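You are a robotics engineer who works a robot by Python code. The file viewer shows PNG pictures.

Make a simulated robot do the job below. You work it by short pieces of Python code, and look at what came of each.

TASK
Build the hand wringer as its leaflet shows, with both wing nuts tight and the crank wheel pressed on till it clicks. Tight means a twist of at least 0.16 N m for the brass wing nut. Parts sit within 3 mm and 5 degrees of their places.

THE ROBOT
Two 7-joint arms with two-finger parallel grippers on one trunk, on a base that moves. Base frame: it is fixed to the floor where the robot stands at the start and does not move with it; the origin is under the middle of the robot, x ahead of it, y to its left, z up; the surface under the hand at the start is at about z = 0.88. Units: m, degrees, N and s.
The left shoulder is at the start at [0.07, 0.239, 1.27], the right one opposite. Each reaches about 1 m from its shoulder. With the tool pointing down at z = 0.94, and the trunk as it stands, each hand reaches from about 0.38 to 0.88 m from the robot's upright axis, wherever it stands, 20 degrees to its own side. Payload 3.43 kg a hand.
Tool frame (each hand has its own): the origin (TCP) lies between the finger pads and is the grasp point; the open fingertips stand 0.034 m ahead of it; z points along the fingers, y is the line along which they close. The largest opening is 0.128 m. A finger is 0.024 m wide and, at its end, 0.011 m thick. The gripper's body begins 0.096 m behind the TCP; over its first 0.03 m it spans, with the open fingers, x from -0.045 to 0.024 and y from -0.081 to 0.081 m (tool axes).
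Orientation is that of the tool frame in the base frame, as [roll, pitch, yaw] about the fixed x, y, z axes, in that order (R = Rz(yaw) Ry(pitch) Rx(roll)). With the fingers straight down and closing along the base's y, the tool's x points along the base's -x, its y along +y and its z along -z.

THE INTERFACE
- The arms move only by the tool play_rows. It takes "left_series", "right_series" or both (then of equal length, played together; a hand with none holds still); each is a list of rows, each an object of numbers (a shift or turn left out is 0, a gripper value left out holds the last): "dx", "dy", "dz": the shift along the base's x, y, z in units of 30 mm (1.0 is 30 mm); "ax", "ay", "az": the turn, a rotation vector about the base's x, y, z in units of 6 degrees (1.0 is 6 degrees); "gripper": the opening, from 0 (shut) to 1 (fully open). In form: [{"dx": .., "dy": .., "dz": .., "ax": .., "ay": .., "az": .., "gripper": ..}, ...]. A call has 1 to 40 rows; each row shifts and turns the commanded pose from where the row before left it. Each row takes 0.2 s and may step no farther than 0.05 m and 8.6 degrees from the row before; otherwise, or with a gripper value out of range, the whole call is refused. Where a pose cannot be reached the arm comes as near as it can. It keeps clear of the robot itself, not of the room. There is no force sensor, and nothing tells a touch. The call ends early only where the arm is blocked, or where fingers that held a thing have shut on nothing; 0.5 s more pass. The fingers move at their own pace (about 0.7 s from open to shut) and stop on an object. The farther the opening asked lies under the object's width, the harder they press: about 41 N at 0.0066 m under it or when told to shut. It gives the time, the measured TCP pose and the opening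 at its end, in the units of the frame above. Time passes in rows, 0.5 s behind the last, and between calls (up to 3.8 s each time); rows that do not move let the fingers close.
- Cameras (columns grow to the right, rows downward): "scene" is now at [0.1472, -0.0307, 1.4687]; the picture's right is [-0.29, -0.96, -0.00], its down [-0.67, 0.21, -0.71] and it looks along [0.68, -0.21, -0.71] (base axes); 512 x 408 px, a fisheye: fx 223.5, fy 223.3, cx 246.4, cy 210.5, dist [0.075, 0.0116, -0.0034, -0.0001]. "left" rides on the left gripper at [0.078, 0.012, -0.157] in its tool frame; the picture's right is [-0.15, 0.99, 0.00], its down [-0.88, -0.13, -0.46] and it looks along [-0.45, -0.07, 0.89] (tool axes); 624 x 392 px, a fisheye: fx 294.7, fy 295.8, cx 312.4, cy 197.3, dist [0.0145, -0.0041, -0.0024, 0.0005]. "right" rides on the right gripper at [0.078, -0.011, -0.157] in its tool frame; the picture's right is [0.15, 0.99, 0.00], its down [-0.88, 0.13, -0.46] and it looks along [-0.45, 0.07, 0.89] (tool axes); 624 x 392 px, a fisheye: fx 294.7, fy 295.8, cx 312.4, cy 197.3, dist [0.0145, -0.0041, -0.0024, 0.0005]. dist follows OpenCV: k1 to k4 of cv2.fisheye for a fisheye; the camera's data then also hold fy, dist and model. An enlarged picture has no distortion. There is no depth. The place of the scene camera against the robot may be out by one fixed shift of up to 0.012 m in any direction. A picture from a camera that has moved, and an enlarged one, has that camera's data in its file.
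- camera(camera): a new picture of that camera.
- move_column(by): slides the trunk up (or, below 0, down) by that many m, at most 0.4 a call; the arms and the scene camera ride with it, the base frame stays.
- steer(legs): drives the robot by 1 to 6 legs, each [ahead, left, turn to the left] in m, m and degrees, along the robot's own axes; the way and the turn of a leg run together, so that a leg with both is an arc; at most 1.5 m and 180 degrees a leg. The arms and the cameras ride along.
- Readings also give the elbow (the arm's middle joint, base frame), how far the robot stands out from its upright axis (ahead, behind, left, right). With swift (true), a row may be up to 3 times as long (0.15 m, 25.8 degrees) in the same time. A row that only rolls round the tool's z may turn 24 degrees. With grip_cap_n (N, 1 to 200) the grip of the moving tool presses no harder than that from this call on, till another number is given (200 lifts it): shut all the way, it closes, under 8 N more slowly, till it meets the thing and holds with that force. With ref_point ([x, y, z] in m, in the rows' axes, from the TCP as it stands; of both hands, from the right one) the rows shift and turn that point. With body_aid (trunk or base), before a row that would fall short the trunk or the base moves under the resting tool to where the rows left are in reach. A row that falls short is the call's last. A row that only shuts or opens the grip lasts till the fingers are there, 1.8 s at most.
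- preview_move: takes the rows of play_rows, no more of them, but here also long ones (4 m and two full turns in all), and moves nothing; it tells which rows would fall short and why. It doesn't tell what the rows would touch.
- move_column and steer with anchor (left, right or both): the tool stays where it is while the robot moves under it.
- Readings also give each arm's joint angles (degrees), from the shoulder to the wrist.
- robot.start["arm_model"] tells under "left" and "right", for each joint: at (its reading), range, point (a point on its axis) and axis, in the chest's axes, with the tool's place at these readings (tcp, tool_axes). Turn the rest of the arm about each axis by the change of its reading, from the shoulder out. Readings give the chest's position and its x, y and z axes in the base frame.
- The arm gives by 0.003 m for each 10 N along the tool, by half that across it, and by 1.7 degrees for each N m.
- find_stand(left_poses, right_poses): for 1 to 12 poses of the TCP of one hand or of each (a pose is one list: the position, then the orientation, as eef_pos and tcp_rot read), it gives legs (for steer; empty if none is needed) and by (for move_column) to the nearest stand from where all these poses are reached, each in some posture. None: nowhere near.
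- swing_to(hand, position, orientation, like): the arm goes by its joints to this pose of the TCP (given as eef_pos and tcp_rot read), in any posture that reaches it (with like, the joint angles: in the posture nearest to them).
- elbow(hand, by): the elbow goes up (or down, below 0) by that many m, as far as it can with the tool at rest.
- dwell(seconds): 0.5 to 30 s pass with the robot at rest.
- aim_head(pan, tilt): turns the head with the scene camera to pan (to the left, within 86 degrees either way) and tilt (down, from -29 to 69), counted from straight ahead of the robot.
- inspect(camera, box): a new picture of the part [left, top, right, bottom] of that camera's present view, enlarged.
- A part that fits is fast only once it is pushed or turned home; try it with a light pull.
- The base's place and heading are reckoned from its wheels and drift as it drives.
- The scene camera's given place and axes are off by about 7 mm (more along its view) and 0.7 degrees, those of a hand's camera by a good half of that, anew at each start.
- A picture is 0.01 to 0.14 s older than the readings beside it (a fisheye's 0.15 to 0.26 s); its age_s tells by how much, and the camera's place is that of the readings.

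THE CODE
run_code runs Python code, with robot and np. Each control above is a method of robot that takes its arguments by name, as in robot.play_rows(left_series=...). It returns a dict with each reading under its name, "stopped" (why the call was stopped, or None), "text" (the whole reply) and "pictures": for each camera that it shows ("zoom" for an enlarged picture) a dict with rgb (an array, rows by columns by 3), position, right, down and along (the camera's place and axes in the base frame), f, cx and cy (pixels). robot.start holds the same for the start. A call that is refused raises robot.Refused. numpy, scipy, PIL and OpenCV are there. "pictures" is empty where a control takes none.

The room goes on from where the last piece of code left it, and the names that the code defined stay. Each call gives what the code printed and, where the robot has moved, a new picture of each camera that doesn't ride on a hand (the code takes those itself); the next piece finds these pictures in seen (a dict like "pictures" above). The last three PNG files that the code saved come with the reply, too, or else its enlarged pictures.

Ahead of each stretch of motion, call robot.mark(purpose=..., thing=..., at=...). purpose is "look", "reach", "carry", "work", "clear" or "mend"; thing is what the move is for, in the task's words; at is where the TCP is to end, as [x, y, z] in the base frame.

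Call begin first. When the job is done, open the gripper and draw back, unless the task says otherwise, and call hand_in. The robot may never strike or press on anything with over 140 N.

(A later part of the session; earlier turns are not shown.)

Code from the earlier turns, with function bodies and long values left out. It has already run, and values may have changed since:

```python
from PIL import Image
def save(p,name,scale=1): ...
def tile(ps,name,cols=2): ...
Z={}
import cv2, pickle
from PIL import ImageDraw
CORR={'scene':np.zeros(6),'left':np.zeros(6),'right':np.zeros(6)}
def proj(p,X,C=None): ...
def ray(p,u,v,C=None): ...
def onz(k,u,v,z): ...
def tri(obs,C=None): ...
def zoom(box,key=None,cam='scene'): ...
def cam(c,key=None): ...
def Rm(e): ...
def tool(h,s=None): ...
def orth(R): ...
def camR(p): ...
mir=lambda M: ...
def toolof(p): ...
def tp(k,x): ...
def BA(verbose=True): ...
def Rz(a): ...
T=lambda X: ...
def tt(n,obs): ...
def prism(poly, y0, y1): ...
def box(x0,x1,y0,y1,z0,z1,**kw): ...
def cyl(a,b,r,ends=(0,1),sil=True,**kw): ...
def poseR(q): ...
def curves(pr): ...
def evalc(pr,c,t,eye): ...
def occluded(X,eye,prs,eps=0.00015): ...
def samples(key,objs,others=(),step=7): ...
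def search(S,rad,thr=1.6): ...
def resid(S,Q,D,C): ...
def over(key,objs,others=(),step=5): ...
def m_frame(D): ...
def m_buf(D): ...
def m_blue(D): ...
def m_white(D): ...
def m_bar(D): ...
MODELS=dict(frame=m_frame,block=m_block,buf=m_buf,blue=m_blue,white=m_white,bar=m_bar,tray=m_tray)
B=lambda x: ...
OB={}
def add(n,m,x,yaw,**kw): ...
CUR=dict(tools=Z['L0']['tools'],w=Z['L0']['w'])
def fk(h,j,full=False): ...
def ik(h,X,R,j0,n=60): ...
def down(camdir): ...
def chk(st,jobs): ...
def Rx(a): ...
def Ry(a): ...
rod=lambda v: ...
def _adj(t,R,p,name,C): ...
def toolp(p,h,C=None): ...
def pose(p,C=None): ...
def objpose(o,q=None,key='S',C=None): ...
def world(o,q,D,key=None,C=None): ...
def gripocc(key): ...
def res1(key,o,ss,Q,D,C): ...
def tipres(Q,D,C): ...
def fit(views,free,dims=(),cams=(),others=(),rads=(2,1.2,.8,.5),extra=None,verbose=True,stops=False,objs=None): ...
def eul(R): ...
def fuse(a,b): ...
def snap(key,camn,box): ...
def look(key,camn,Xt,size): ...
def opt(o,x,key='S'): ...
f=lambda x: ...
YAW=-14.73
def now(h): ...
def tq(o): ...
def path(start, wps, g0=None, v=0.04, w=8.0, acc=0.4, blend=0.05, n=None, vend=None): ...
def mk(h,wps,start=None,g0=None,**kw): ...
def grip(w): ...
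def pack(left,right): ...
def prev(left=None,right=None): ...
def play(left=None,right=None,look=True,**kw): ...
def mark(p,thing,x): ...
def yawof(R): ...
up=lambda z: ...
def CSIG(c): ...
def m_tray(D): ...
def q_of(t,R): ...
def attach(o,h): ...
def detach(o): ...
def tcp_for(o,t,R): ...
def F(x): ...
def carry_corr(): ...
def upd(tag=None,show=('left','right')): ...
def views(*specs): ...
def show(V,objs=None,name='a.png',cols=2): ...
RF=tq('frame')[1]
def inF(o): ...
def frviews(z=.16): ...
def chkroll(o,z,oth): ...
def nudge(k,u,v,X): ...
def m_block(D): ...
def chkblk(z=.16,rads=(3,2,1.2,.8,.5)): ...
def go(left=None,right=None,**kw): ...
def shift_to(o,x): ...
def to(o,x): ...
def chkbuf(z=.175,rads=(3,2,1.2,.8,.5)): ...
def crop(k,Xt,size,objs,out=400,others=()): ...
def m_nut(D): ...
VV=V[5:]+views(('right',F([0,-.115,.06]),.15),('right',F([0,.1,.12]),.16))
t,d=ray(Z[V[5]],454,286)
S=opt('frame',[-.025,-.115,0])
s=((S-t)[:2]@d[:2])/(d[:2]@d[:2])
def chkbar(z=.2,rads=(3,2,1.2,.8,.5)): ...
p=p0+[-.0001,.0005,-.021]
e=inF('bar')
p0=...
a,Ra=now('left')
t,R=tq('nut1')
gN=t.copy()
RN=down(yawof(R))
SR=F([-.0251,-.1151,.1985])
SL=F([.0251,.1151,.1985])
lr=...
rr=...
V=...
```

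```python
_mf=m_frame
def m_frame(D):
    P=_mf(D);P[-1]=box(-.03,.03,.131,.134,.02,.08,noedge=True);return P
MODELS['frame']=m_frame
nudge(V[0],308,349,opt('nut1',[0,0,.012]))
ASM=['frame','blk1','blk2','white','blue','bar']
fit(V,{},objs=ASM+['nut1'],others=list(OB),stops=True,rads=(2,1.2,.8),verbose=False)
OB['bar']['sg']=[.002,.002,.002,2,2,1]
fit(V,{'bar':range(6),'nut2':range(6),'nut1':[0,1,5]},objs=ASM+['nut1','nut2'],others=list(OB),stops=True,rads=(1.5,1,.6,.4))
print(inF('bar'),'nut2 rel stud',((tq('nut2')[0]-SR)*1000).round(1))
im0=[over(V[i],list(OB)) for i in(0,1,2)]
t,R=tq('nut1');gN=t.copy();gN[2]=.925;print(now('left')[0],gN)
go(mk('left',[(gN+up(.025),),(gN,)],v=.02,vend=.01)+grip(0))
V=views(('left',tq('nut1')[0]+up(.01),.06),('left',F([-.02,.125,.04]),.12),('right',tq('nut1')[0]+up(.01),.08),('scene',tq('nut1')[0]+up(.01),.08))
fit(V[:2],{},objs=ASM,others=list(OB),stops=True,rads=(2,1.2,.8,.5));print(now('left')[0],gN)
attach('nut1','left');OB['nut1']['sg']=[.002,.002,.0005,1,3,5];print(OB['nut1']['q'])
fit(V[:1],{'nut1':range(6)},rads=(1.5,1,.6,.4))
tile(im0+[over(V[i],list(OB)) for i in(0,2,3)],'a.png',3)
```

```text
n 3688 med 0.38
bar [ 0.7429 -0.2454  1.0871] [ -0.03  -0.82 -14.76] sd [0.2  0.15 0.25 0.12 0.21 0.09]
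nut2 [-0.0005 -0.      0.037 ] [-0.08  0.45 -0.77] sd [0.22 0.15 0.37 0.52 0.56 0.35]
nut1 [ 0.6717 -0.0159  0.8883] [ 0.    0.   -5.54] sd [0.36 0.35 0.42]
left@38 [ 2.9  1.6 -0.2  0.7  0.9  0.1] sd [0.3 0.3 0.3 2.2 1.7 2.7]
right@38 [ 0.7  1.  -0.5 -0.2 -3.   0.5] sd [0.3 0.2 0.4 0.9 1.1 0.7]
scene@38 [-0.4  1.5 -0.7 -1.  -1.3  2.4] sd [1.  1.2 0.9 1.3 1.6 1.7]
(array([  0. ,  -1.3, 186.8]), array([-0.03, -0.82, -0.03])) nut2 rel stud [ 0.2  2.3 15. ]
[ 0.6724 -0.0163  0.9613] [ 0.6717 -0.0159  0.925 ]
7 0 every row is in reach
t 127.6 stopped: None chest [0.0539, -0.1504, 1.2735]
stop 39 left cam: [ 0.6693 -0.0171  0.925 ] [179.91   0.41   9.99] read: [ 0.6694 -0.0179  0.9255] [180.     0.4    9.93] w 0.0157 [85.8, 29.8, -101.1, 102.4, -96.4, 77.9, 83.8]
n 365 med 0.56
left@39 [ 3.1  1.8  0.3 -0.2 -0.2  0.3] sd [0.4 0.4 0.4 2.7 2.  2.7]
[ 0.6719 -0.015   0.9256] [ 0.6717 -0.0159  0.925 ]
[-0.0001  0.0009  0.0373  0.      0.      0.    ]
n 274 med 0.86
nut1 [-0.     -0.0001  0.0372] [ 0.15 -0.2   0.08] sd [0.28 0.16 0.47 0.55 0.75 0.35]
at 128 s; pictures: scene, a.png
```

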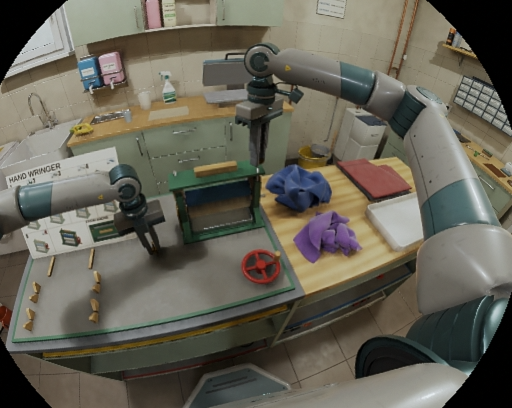

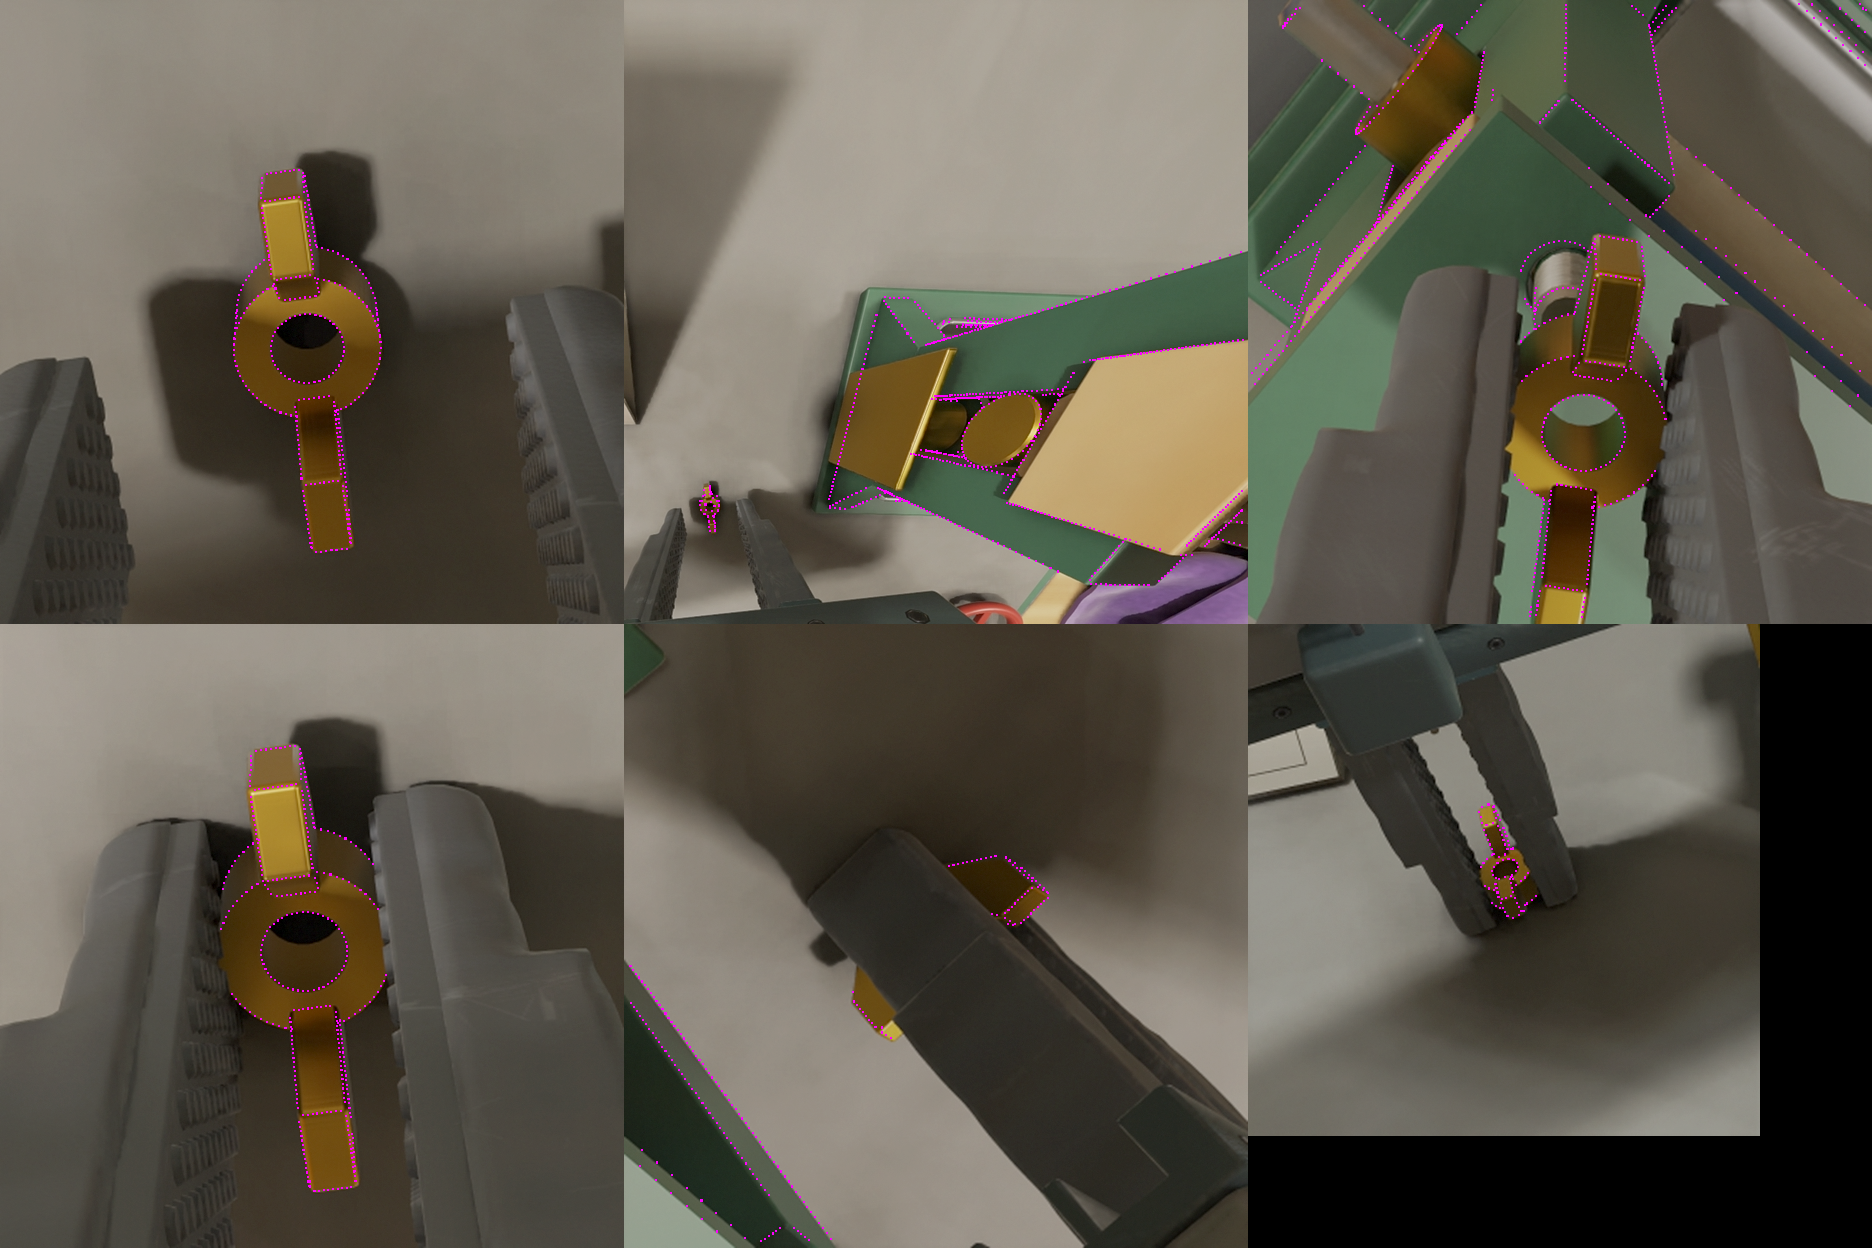

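```python
a,Ra=now('left')
RLn=down(85)
pl=SL+up(.0372+.008)
lr=mk('left',[(a+[-.008,.008,.08],Ra),([.67,-.02,1.18],),(pl+up(.03),RLn),(pl,RLn)],v=.04,vend=.012)
pr=to('nut2',SR+up(.002))
rr=mk('right',[(pr+up(.006),),(pr,)],v=.006)
mark('carry','wing nuts',pl-up(.008))
go(lr,rr)
def chknut(rads=(2,1.2,.8),pic=True,bar=False):
    V=views(('left',SL+up(.003),.065),('right',SR+up(.003),.065),('scene',SL,.1),('scene',SR,.1),('left',SR,.09),('right',SL,.09),('left',SL-up(.05),.2),('right',SR-up(.05),.2),('scene',F([0,0,.08]),.3))
    fit(V,{},objs=ASM,others=list(OB),stops=True,rads=rads,verbose=False)
    fr={'nut1':range(6),'nut2':range(6)}
    if bar: fr['bar']=range(6)
    fit(V,fr,objs=ASM+['nut1','nut2'],others=list(OB),stops=True,rads=(1.5,1,.6,.4),verbose=False)
    for n,S,h in(('nut1',SL,'left'),('nut2',SR,'right')):
        t,R=tq(n);p,Rt=now(h)
        print(n,'rel stud',((t-S)*1000).round(1),'ang',q_of(t,R)[3:].round(1),'in hand',(Rt.T@(t-p)*1000).round(1),'yaw rel',round((yawof(R)-yawof(Rt)+90)%180-90,1),'| tool rel',((p+Rt[:,2]*.034-S)*1000).round(1),eul(Rz(YAW)@Rt))
    if bar: print('bar',inF('bar'))
    if pic: show(V[:6],cols=3)
    return V
V=chknut(rads=(3,2,1.2,.8),bar=True)
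```

```text
16 5 every row is in reach
t 131.4 stopped: None chest [0.0545, -0.1522, 1.2742]
stop 40 left cam: [ 0.7665 -0.1319  1.1437] [179.83   0.11  84.82] read: [ 0.766  -0.1322  1.145 ] [179.9    0.1   84.83] w 0.0157 [104.0, 10.5, -96.6, 72.9, -75.9, 90.1, 146.7]
stop 40 right cam: [ 0.7171 -0.361   1.1386] [ 179.77    0.17 -148.03] read: [ 0.7169 -0.3611  1.138 ] [ 179.7     0.1  -147.87] w 0.0158 [100.6, 39.6, -89.9, 95.7, -81.2, 95.6, -155.8]
nut1 rel stud [-0.9 -1.2  9.3] ang [ 0.1 -0.6 84.5] in hand [ 0.  -0.2 37.1] yaw rel -0.6 | tool rel [-0.7 -1.3 12.4] [179.75  -0.35  85.1 ]
nut2 rel stud [ 0.2 -0.1  2.5] ang [ 0.2  0.1 32.3] in hand [-0.4 -0.  37. ] yaw rel 0.1 | tool rel [-0.2 -0.4  5.5] [ 179.79    0.22 -147.81]
bar (array([ -0.1,  -0.9, 186.8]), array([ 0.14, -0.66,  0.1 ]))
at 131 s; pictures: scene, a.png
```

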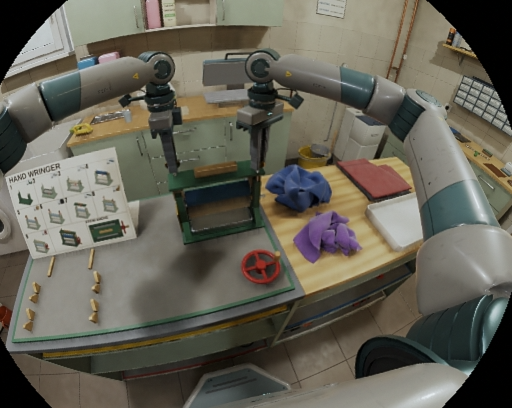

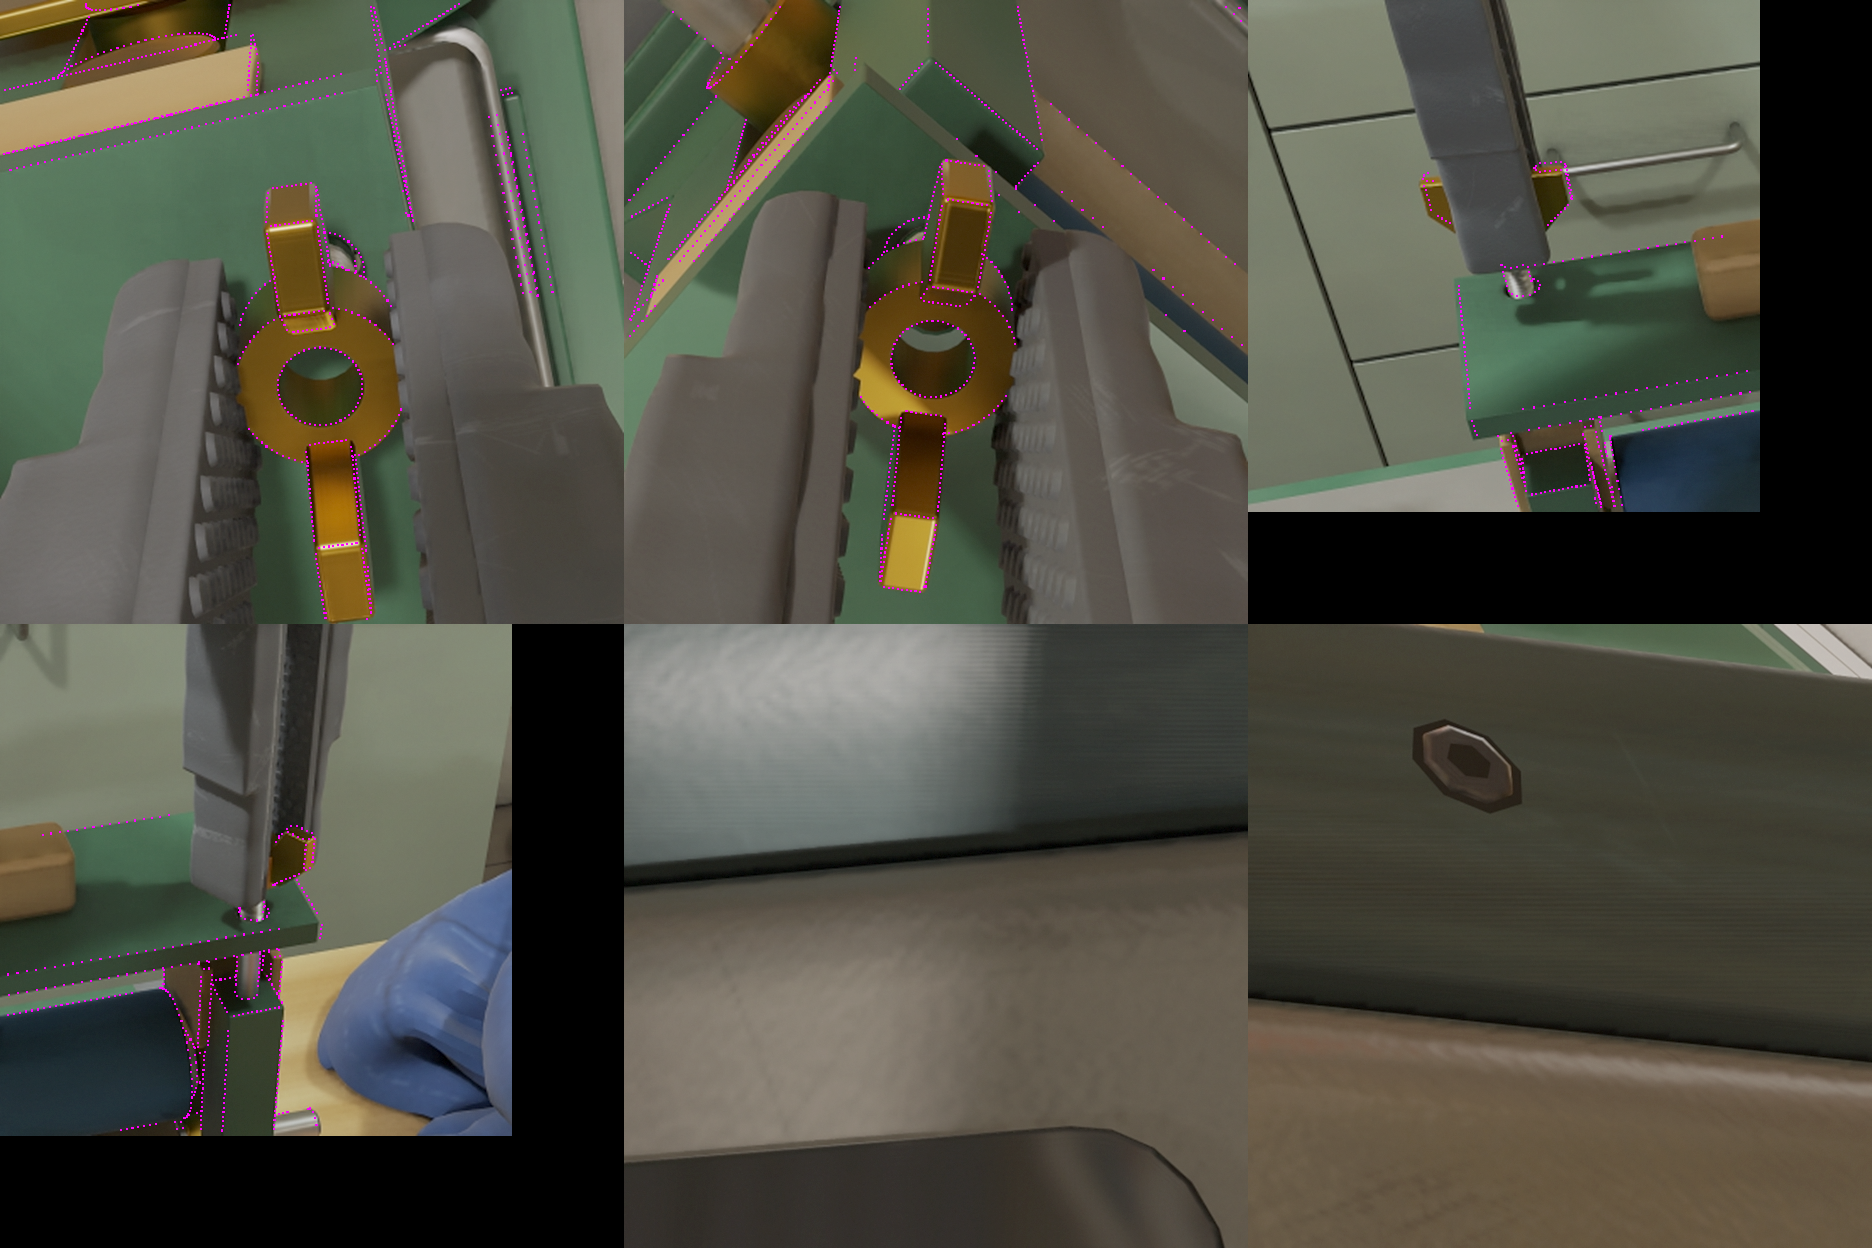

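```python
pl=to('nut1',SL+up(.002));pr=to('nut2',SR-up(.0045))
go(mk('left',[(pl+up(.002),),(pl,)],v=.004),mk('right',[(pr,)],v=.003))
V=chknut(pic=False);show(V[:4])
```

```text
5 5 every row is in reach
t 133.4 stopped: None chest [0.0546, -0.1523, 1.2742]
stop 41 left cam: [ 0.7667 -0.1314  1.1357] [179.97   0.08  84.84] read: [ 0.767  -0.1305  1.1383] [179.9    0.    84.83] w 0.0157 [103.5, 10.7, -96.9, 73.0, -76.3, 89.6, 146.7]
stop 41 right cam: [ 0.7181 -0.3611  1.1319] [ 179.77    0.17 -147.94] read: [ 0.7173 -0.3617  1.1317] [ 179.7     0.1  -147.87] w 0.0158 [100.0, 39.7, -90.1, 96.1, -81.7, 95.1, -155.6]
nut1 rel stud [-0.1 -0.4  1.3] ang [ 0.  -0.6 84.2] in hand [ 0.  -0.2 37. ] yaw rel -0.8 | tool rel [ 0.1 -0.5  4.4] [179.87  -0.36  84.99]
nut2 rel stud [-0.2 -0.1 -4.3] ang [ 0.1  0.2 32.4] in hand [-0.4 -0.  37. ] yaw rel 0.2 | tool rel [-0.6 -0.3 -1.3] [ 179.79    0.2  -147.81]
at 133 s; pictures: scene, a.png
```

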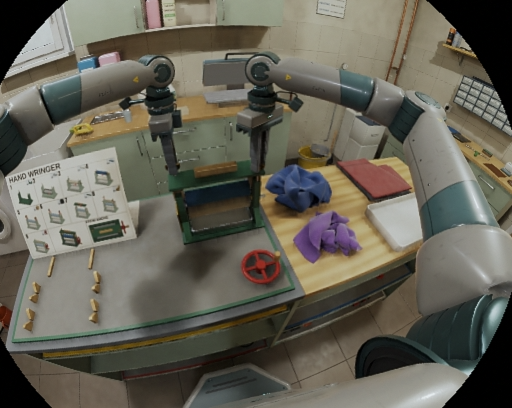

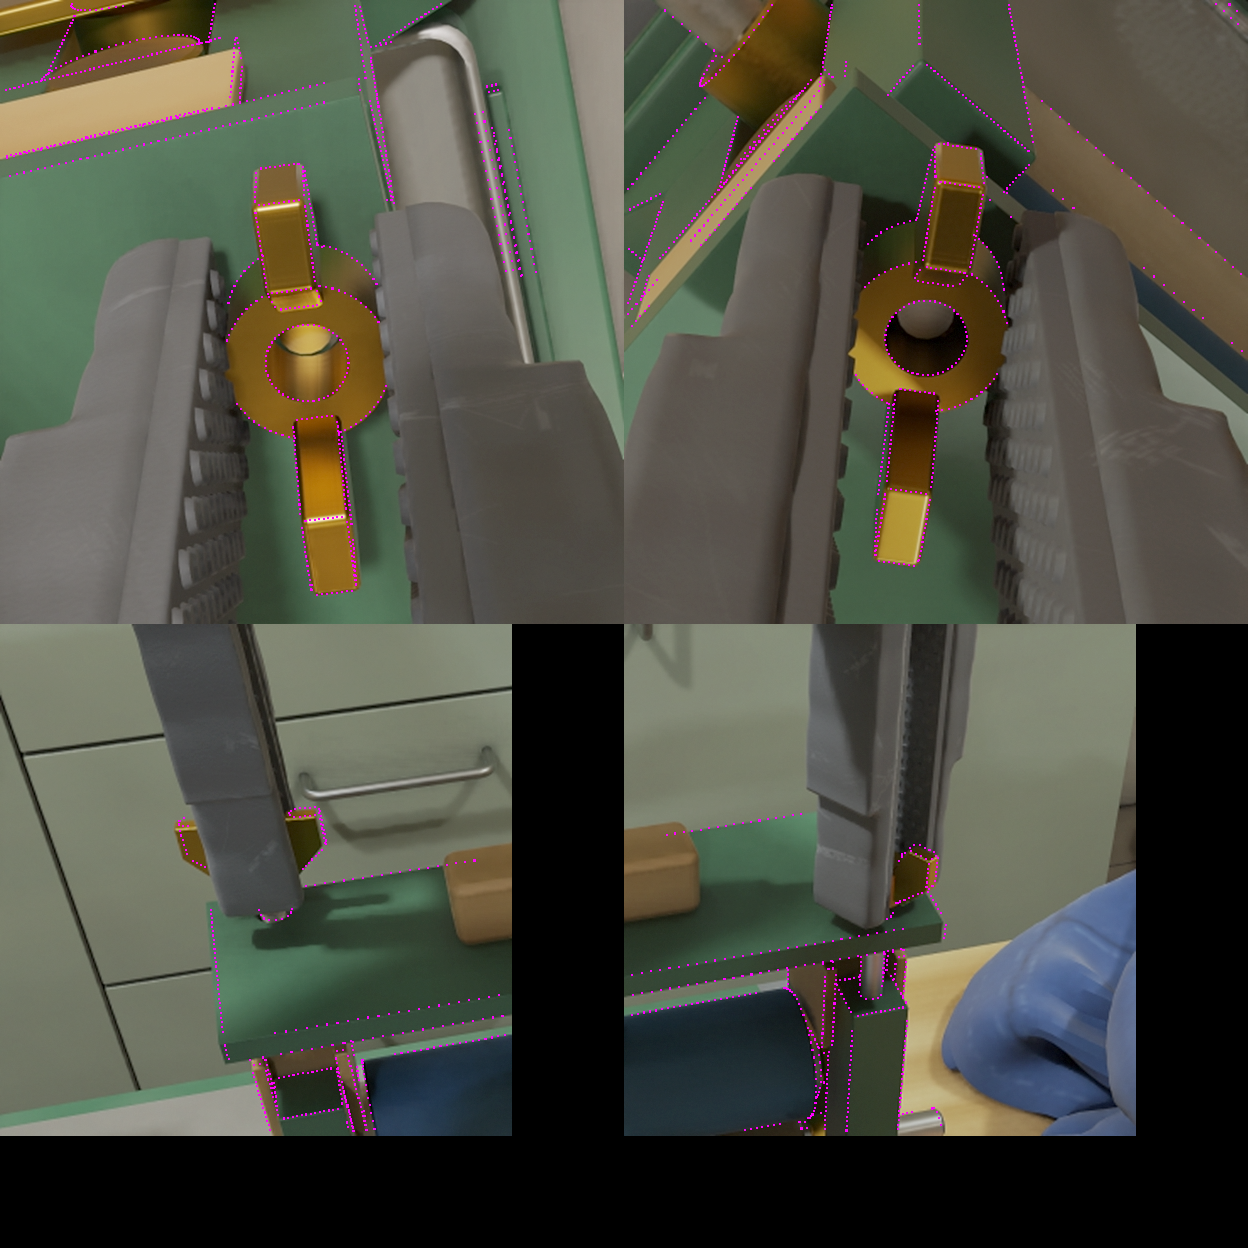

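```python
pl=to('nut1',SL+[0,-.0001,-.0075]);pr=now('right')[0]-up(.003)
go(mk('left',[(pl,)],v=.003),mk('right',[(pr,)],v=.003))
V=chknut(pic=False,bar=True);show(V[:4])
```

```text
6 4 every row is in reach
t 134.7 stopped: None chest [0.0539, -0.152, 1.2739]
stop 42 left cam: [ 0.766  -0.1299  1.1369] [179.8    0.19  84.86] read: [ 0.7665 -0.1299  1.1359] [179.8    0.2   84.83] w 0.0157 [103.4, 10.8, -96.9, 73.1, -76.4, 89.4, 146.6]
stop 42 right cam: [ 0.718  -0.362   1.1301] [ 179.91    0.22 -148.05] read: [ 0.7173 -0.3606  1.1322] [ 179.8     0.2  -147.87] w 0.0158 [99.8, 39.7, -90.1, 95.9, -81.9, 95.0, -155.7]
nut1 rel stud [0.  0.7 0.5] ang [-0.  -0.3 84.1] in hand [ 0.1 -0.2 36.9] yaw rel -0.8 | tool rel [0.2 0.6 3.5] [179.84  -0.07  84.93]
nut2 rel stud [ 0.1  0.1 -5.4] ang [-0.   0.1 32.3] in hand [-0.4 -0.  37. ] yaw rel 0.1 | tool rel [-0.3 -0.1 -2.4] [ 179.9     0.22 -147.84]
bar (array([  0.2,  -0.7, 186.6]), array([ 0.12, -0.77,  0.11]))
at 135 s; pictures: scene, a.png
```

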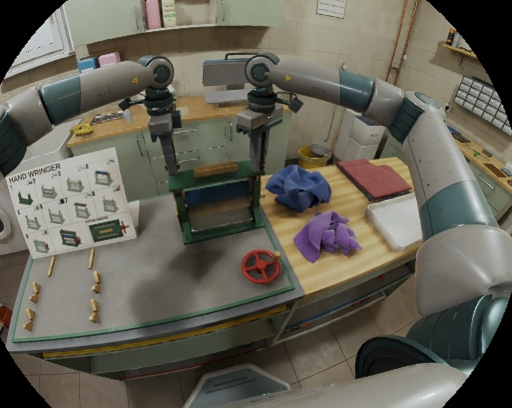

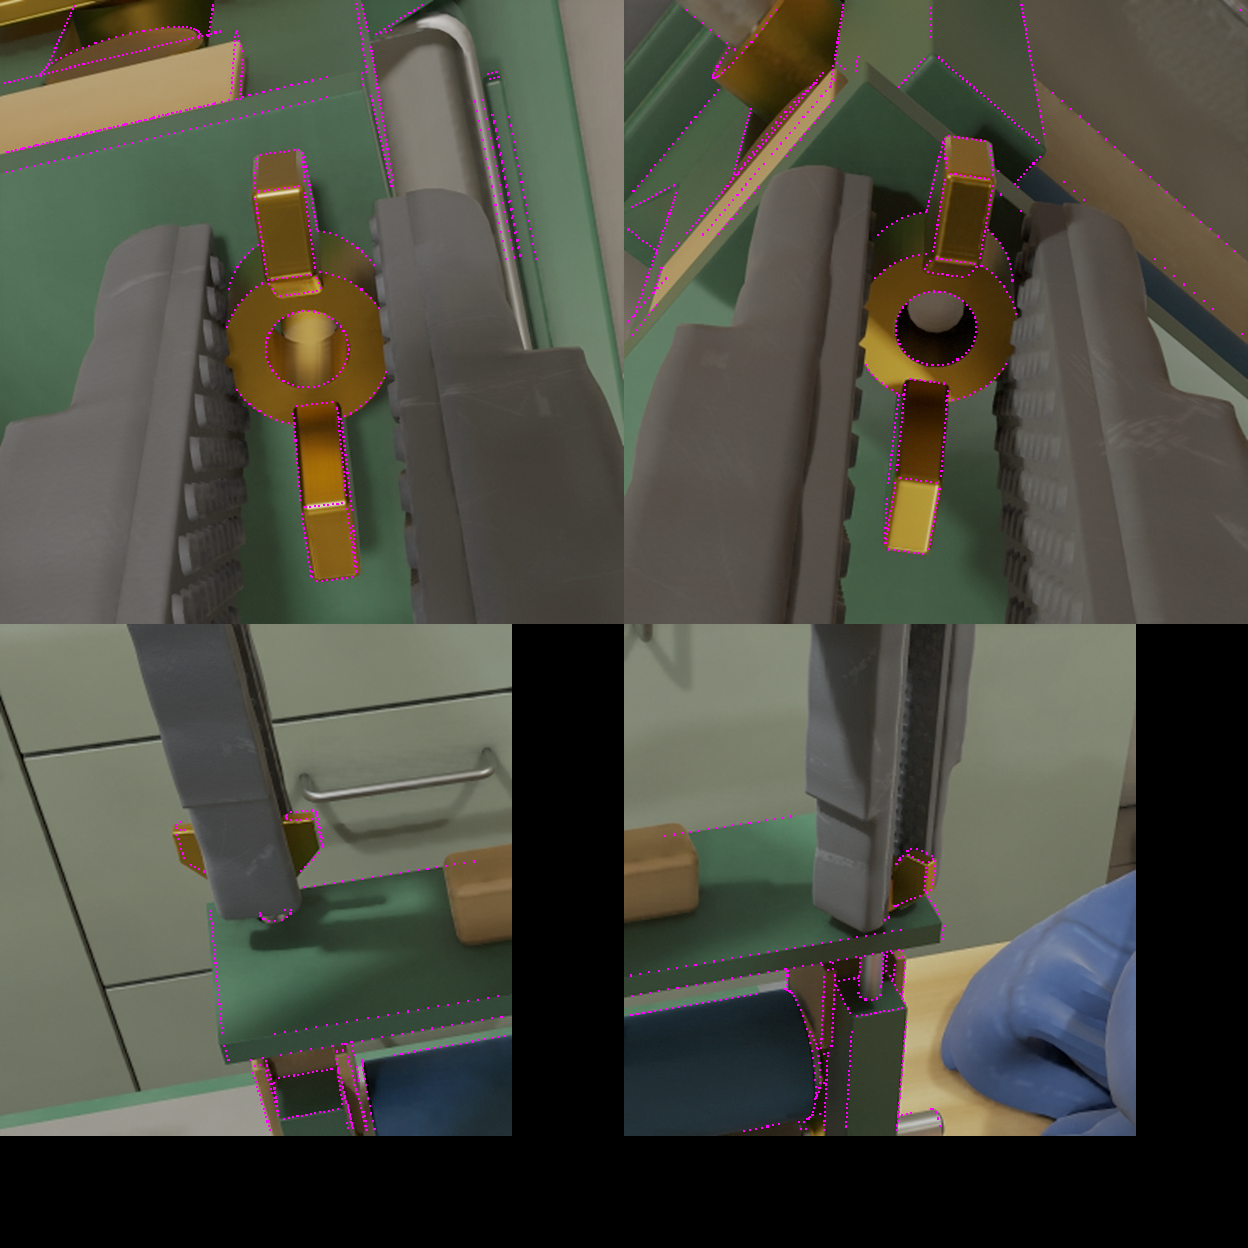

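```python
def bore(k,n,S):
    p=Z[k];X=opt(n,[0,0,.008]);u,v=proj(p,X)[0];h=.011*p['f']/((X-pose(p)[0])@p['along']);s=600/(2*h)
    a=(255*(p['rgb']/255.)**.6).astype(np.uint8)
    im=Image.fromarray(cv2.warpAffine(a,np.array([[s,0,-(u-h)*s],[0,s,-(v-h)*s]]),(600,600),flags=cv2.INTER_CUBIC));d=ImageDraw.Draw(im)
    an=np.linspace(0,2*np.pi,40);c=np.c_[np.cos(an),np.sin(an),0*an]
    c0=opt(n,[0,0,0]);c0[2]=S[2]
    for P,col in((B(S)+.003*c,(0,255,255)),(c0+.003*c,(255,0,255)),(opt(n,[0,0,.012])+.0042*c,(255,0,0))):
        for a,b in (proj(p,P)-[u-h,v-h])*s: d.rectangle([a-.5,b-.5,a+.6,b+.6],fill=col)
    return im
VV=views(('left',SL+up(.006),.03),('right',SR+up(.003),.03))
tile([bore(VV[0],'nut1',SL),bore(VV[1],'nut2',SR)],'a.png')
```

```text
at 135 s; pictures: a.png
```

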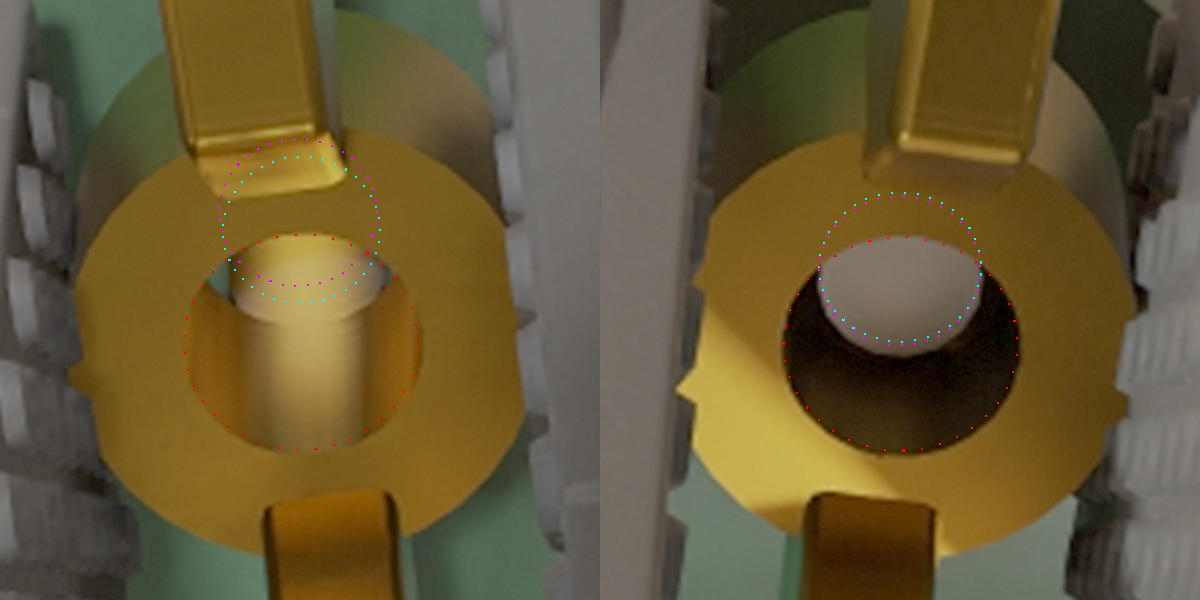

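```python
mark('mend','left wing nut',SL+up(.032))
a,_=now('left')
go(mk('left',[(a+[0,0,.006],),(a+[.0001,-.0007,.007],)],v=.004))
V=chknut(pic=False)
VV=views(('left',SL+up(.006),.03),('right',SR+up(.003),.03))
tile([bore(VV[0],'nut1',SL+up(.001)),bore(VV[1],'nut2',SR+up(.001))],'a.png')
```

```text
5 0 every row is in reach
t 135.8 stopped: None chest [0.0553, -0.1519, 1.274]
stop 43 left cam: [ 0.7665 -0.1316  1.136 ] [179.83   0.25  84.95] read: [ 0.7664 -0.13    1.136 ] [179.9   -0.1   84.93] w 0.0157 [103.5, 10.8, -96.9, 73.2, -76.4, 89.5, 146.7]
nut1 rel stud [-0.   0.6  0.1] ang [-0.1 -0.6 84.1] in hand [ 0.1 -0.2 36.9] yaw rel -0.9 | tool rel [0.1 0.5 3. ] [179.87  -0.19  84.97]
nut2 rel stud [ 0.2  0.1 -5.4] ang [-0.1  0.2 32.4] in hand [-0.4 -0.1 37. ] yaw rel 0.2 | tool rel [-0.2 -0.1 -2.4] [ 179.91    0.19 -147.84]
at 136 s; pictures: scene, a.png
```

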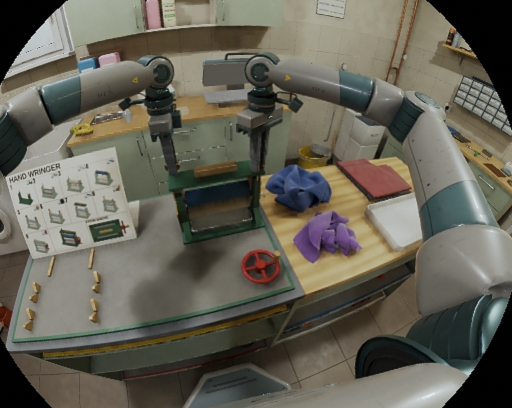

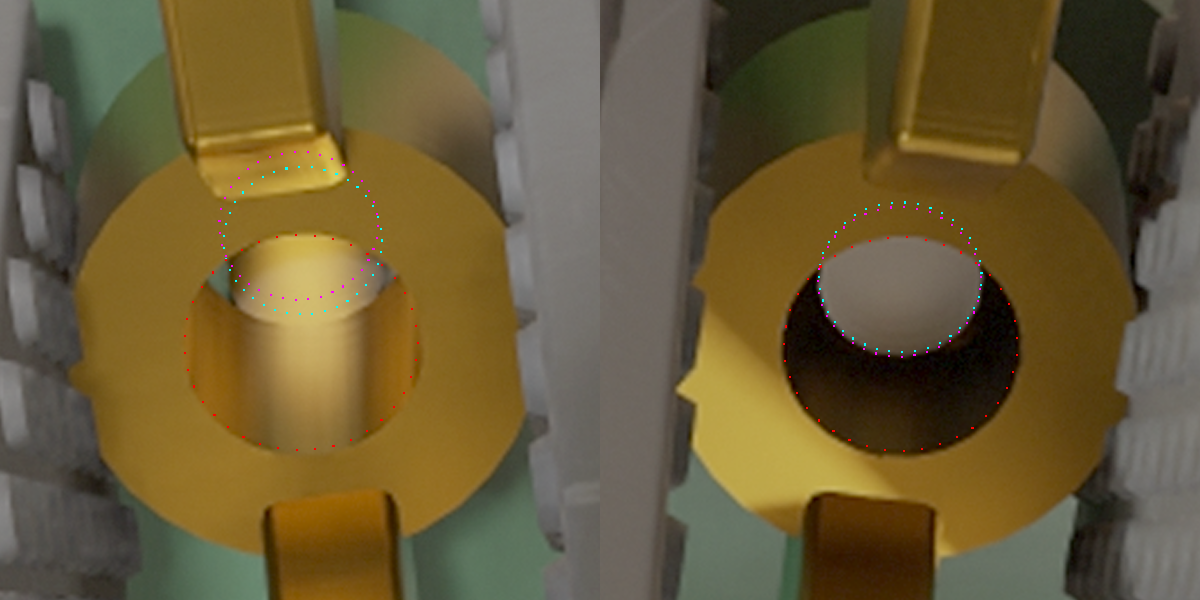

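```python
a,_=now('left')
go(mk('left',[(a+[0,-.0004,.0022],)],v=.002))
V=chknut(pic=False)
VV=views(('left',SL+up(.006),.03))
tile([bore(VV[0],'nut1',SL+up(.001))],'a.png',1)
```

```text
4 0 every row is in reach
t 136.8 stopped: None chest [0.0556, -0.1521, 1.2741]
stop 44 left cam: [ 0.7675 -0.1325  1.1375] [179.96   0.2   84.85] read: [ 0.7658 -0.1312  1.1368] [180.     0.    84.83] w 0.0157 [103.5, 10.6, -96.9, 72.9, -76.3, 89.6, 146.6]
nut1 rel stud [-0.3  0.5  3.1] ang [-0.2 -0.4 84.3] in hand [ 0.1 -0.2 36.9] yaw rel -0.8 | tool rel [-0.1  0.3  5.9] [179.77  -0.2   85.06]
nut2 rel stud [ 0.2  0.1 -5.4] ang [-0.2  0.1 32.4] in hand [-0.5 -0.1 37.1] yaw rel 0.2 | tool rel [-0.3 -0.1 -2.4] [ 179.9     0.2  -147.84]
at 137 s; pictures: scene, a.png
```

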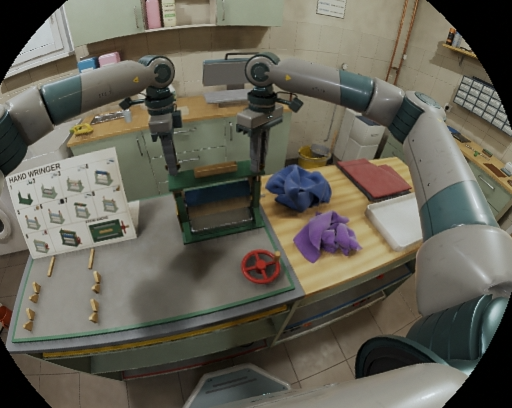

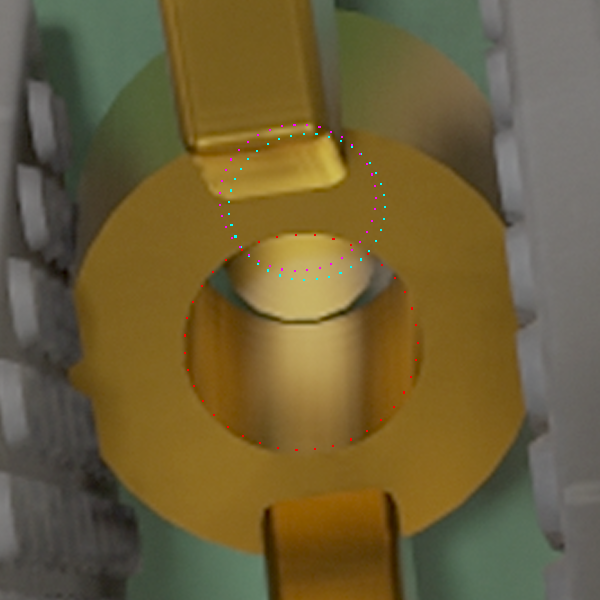

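```python
print({k:(v*1000).round(1) for k,v in CORR.items() if k[-2:] in('40','41','42','43','44')})
tile([crop('44s0',SL,.06,['nut1','frame','bar'],600,list(OB)),crop('42s0',SL,.06,['nut1','frame','bar'],600,list(OB)),crop('40s0',SL,.06,['nut1','frame','bar'],600,list(OB)),over('44l0',list(OB)),over('44l2',list(OB)),crop('40l0',SL-up(.008),.03,['nut1','frame','bar'],600,list(OB))],'a.png',3)
```

```text
{'left@40': array([ 1.2,  1.2,  0.9,  6.8, -4.5,  4.7]), 'right@40': array([ 0.8,  1.1,  0. , -0.6, -1.6,  2.4]), 'scene@40': array([ 0.1,  1.5, -1. , -1.1, -1.1,  2. ]), 'left@41': array([ 1.5,  0.9,  0.2,  6.2, -3.5,  2.6]), 'right@41': array([-0.1,  1.8, -0.2, -0.6, -1.4,  1.6]), 'scene@41': array([ 0.1,  1.6, -0.7, -1. , -0.8,  2. ]), 'left@42': array([ 2.1,  0.9, -0.1,  4.6, -1. ,  1.4]), 'right@42': array([ 0.3,  1.8, -0.7, -0.6, -0.4,  2.1]), 'scene@42': array([ 0.6,  1.3, -1.1, -1.2, -0.9,  2.1]), 'left@43': array([ 2.1,  1.6, -0.2,  4.3, -1.5,  0.6]), 'right@43': array([ 0.3,  1.8, -0.7, -1. , -0.4,  2.1]), 'scene@43': array([-0.5,  1.8, -0.8, -1.5, -1.4,  2. ]), 'left@44': array([ 1.8,  2.7,  1.6,  3.6, -5.2,  3.8]), 'right@44': array([ 0.3,  1.8, -0.7, -0.8, -0.3,  2.1]), 'scene@44': array([-0.2,  1.6, -1.1, -1.4, -1.3,  2.2])}
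at 137 s; pictures: a.png
```

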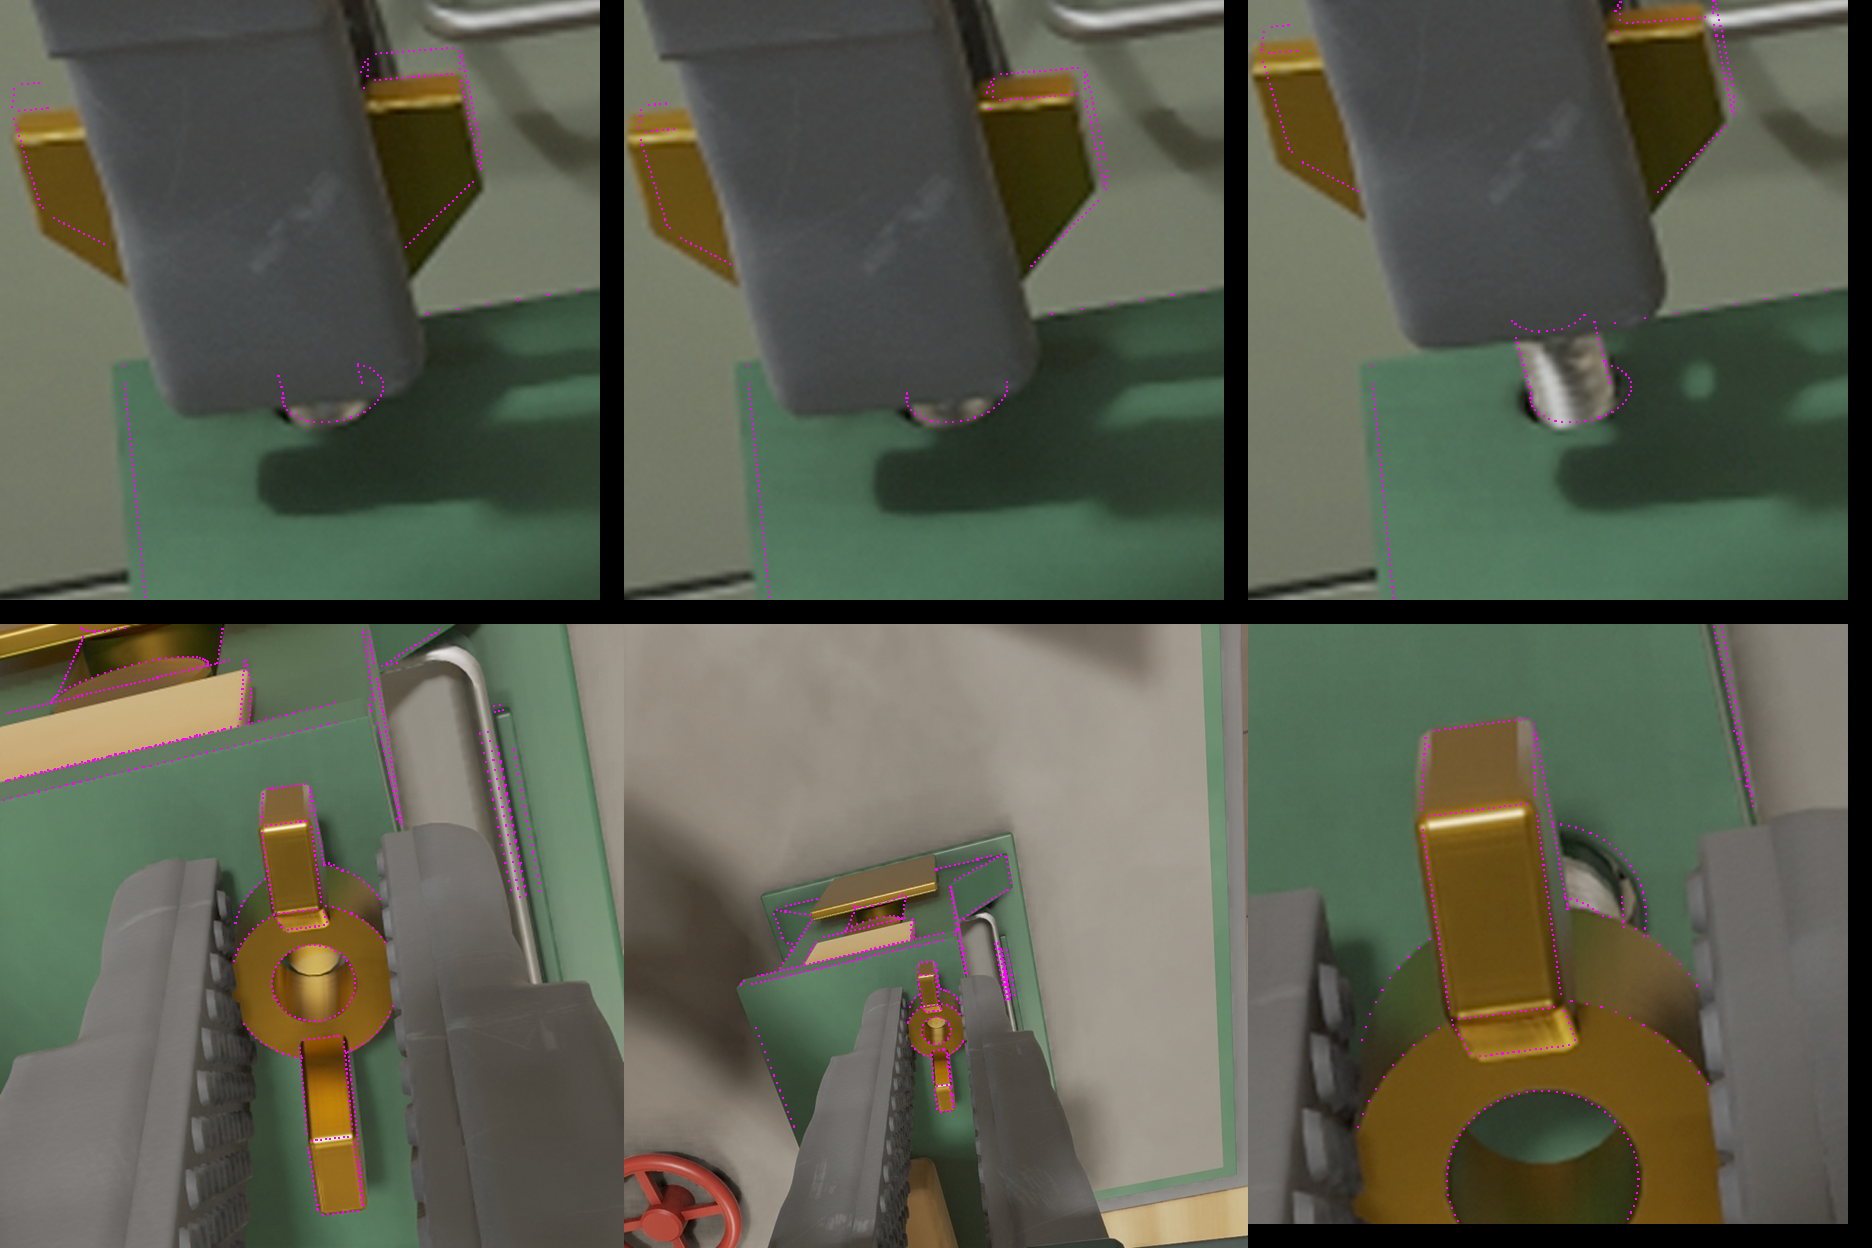

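```python
OB['bar']['q']=np.r_[B(F([0,.0002,.1868])),0,0,YAW]
fit(['44s0','44s1','44s2','40s0','38s1','38s2','44r0','44r2'],{'bar':range(6)},objs=ASM,others=list(OB),stops=True,rads=(.8,.6,.4));print(inF('bar'))
a,_=now('left')
go(mk('left',[(a+[0,-.0011,.0002],)],v=.002))
CORR['left@'+CUR['stop']]=np.array([1.5,2.3,-.5,0,-2,1])/1000
V=chknut(pic=False)
VV=views(('left',SL+up(.006),.03))
tile([bore(VV[0],'nut1',SL+up(.0005)),crop(V[2],SL,.06,['nut1','frame','bar'],600,list(OB)),over(V[0],list(OB))],'a.png',3)
```

```text
n 3423 med 0.29
bar [ 0.7431 -0.2436  1.087 ] [  0.11  -0.72 -14.64] sd [0.31 0.12 0.28 0.12 0.16 0.14]
right@44 [ 0.3  1.8 -0.4 -0.8  0.1  2. ] sd [0.3 0.2 0.6 1.1 1.4 1.1]
scene@38 [-0.   1.4 -0.6 -0.6 -1.   2. ] sd [1.1 1.3 0.8 1.3 1.7 1.9]
scene@40 [-0.5  1.1 -0.1  0.  -0.9  1.8] sd [1.8 1.8 1.9 2.6 2.5 2.7]
scene@44 [ 0.1  1.4 -0.7 -0.9 -0.7  2.1] sd [1.  1.2 0.8 1.3 1.6 1.7]
(array([  0.2,   0.5, 186.7]), array([ 0.11, -0.72,  0.09]))
3 0 every row is in reach
t 137.8 stopped: None chest [0.0556, -0.1521, 1.2741]
stop 45 left cam: [ 0.7673 -0.1328  1.1378] [179.91   0.18  84.85] read: [ 0.766  -0.1316  1.1378] [180.     0.    84.83] w 0.0157 [103.5, 10.5, -96.8, 72.9, -76.2, 89.7, 146.6]
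nut1 rel stud [-0.4  0.7  1.2] ang [-0.1 -0.2 84.2] in hand [ 0.1 -0.2 36.8] yaw rel -0.8 | tool rel [-0.3  0.6  4.1] [179.81   0.05  85.05]
nut2 rel stud [ 0.2  0.1 -5.3] ang [-0.2  0.1 32.3] in hand [-0.5 -0.  37. ] yaw rel 0.2 | tool rel [-0.2 -0.1 -2.3] [ 179.9     0.19 -147.84]
at 138 s; pictures: scene, a.png
```

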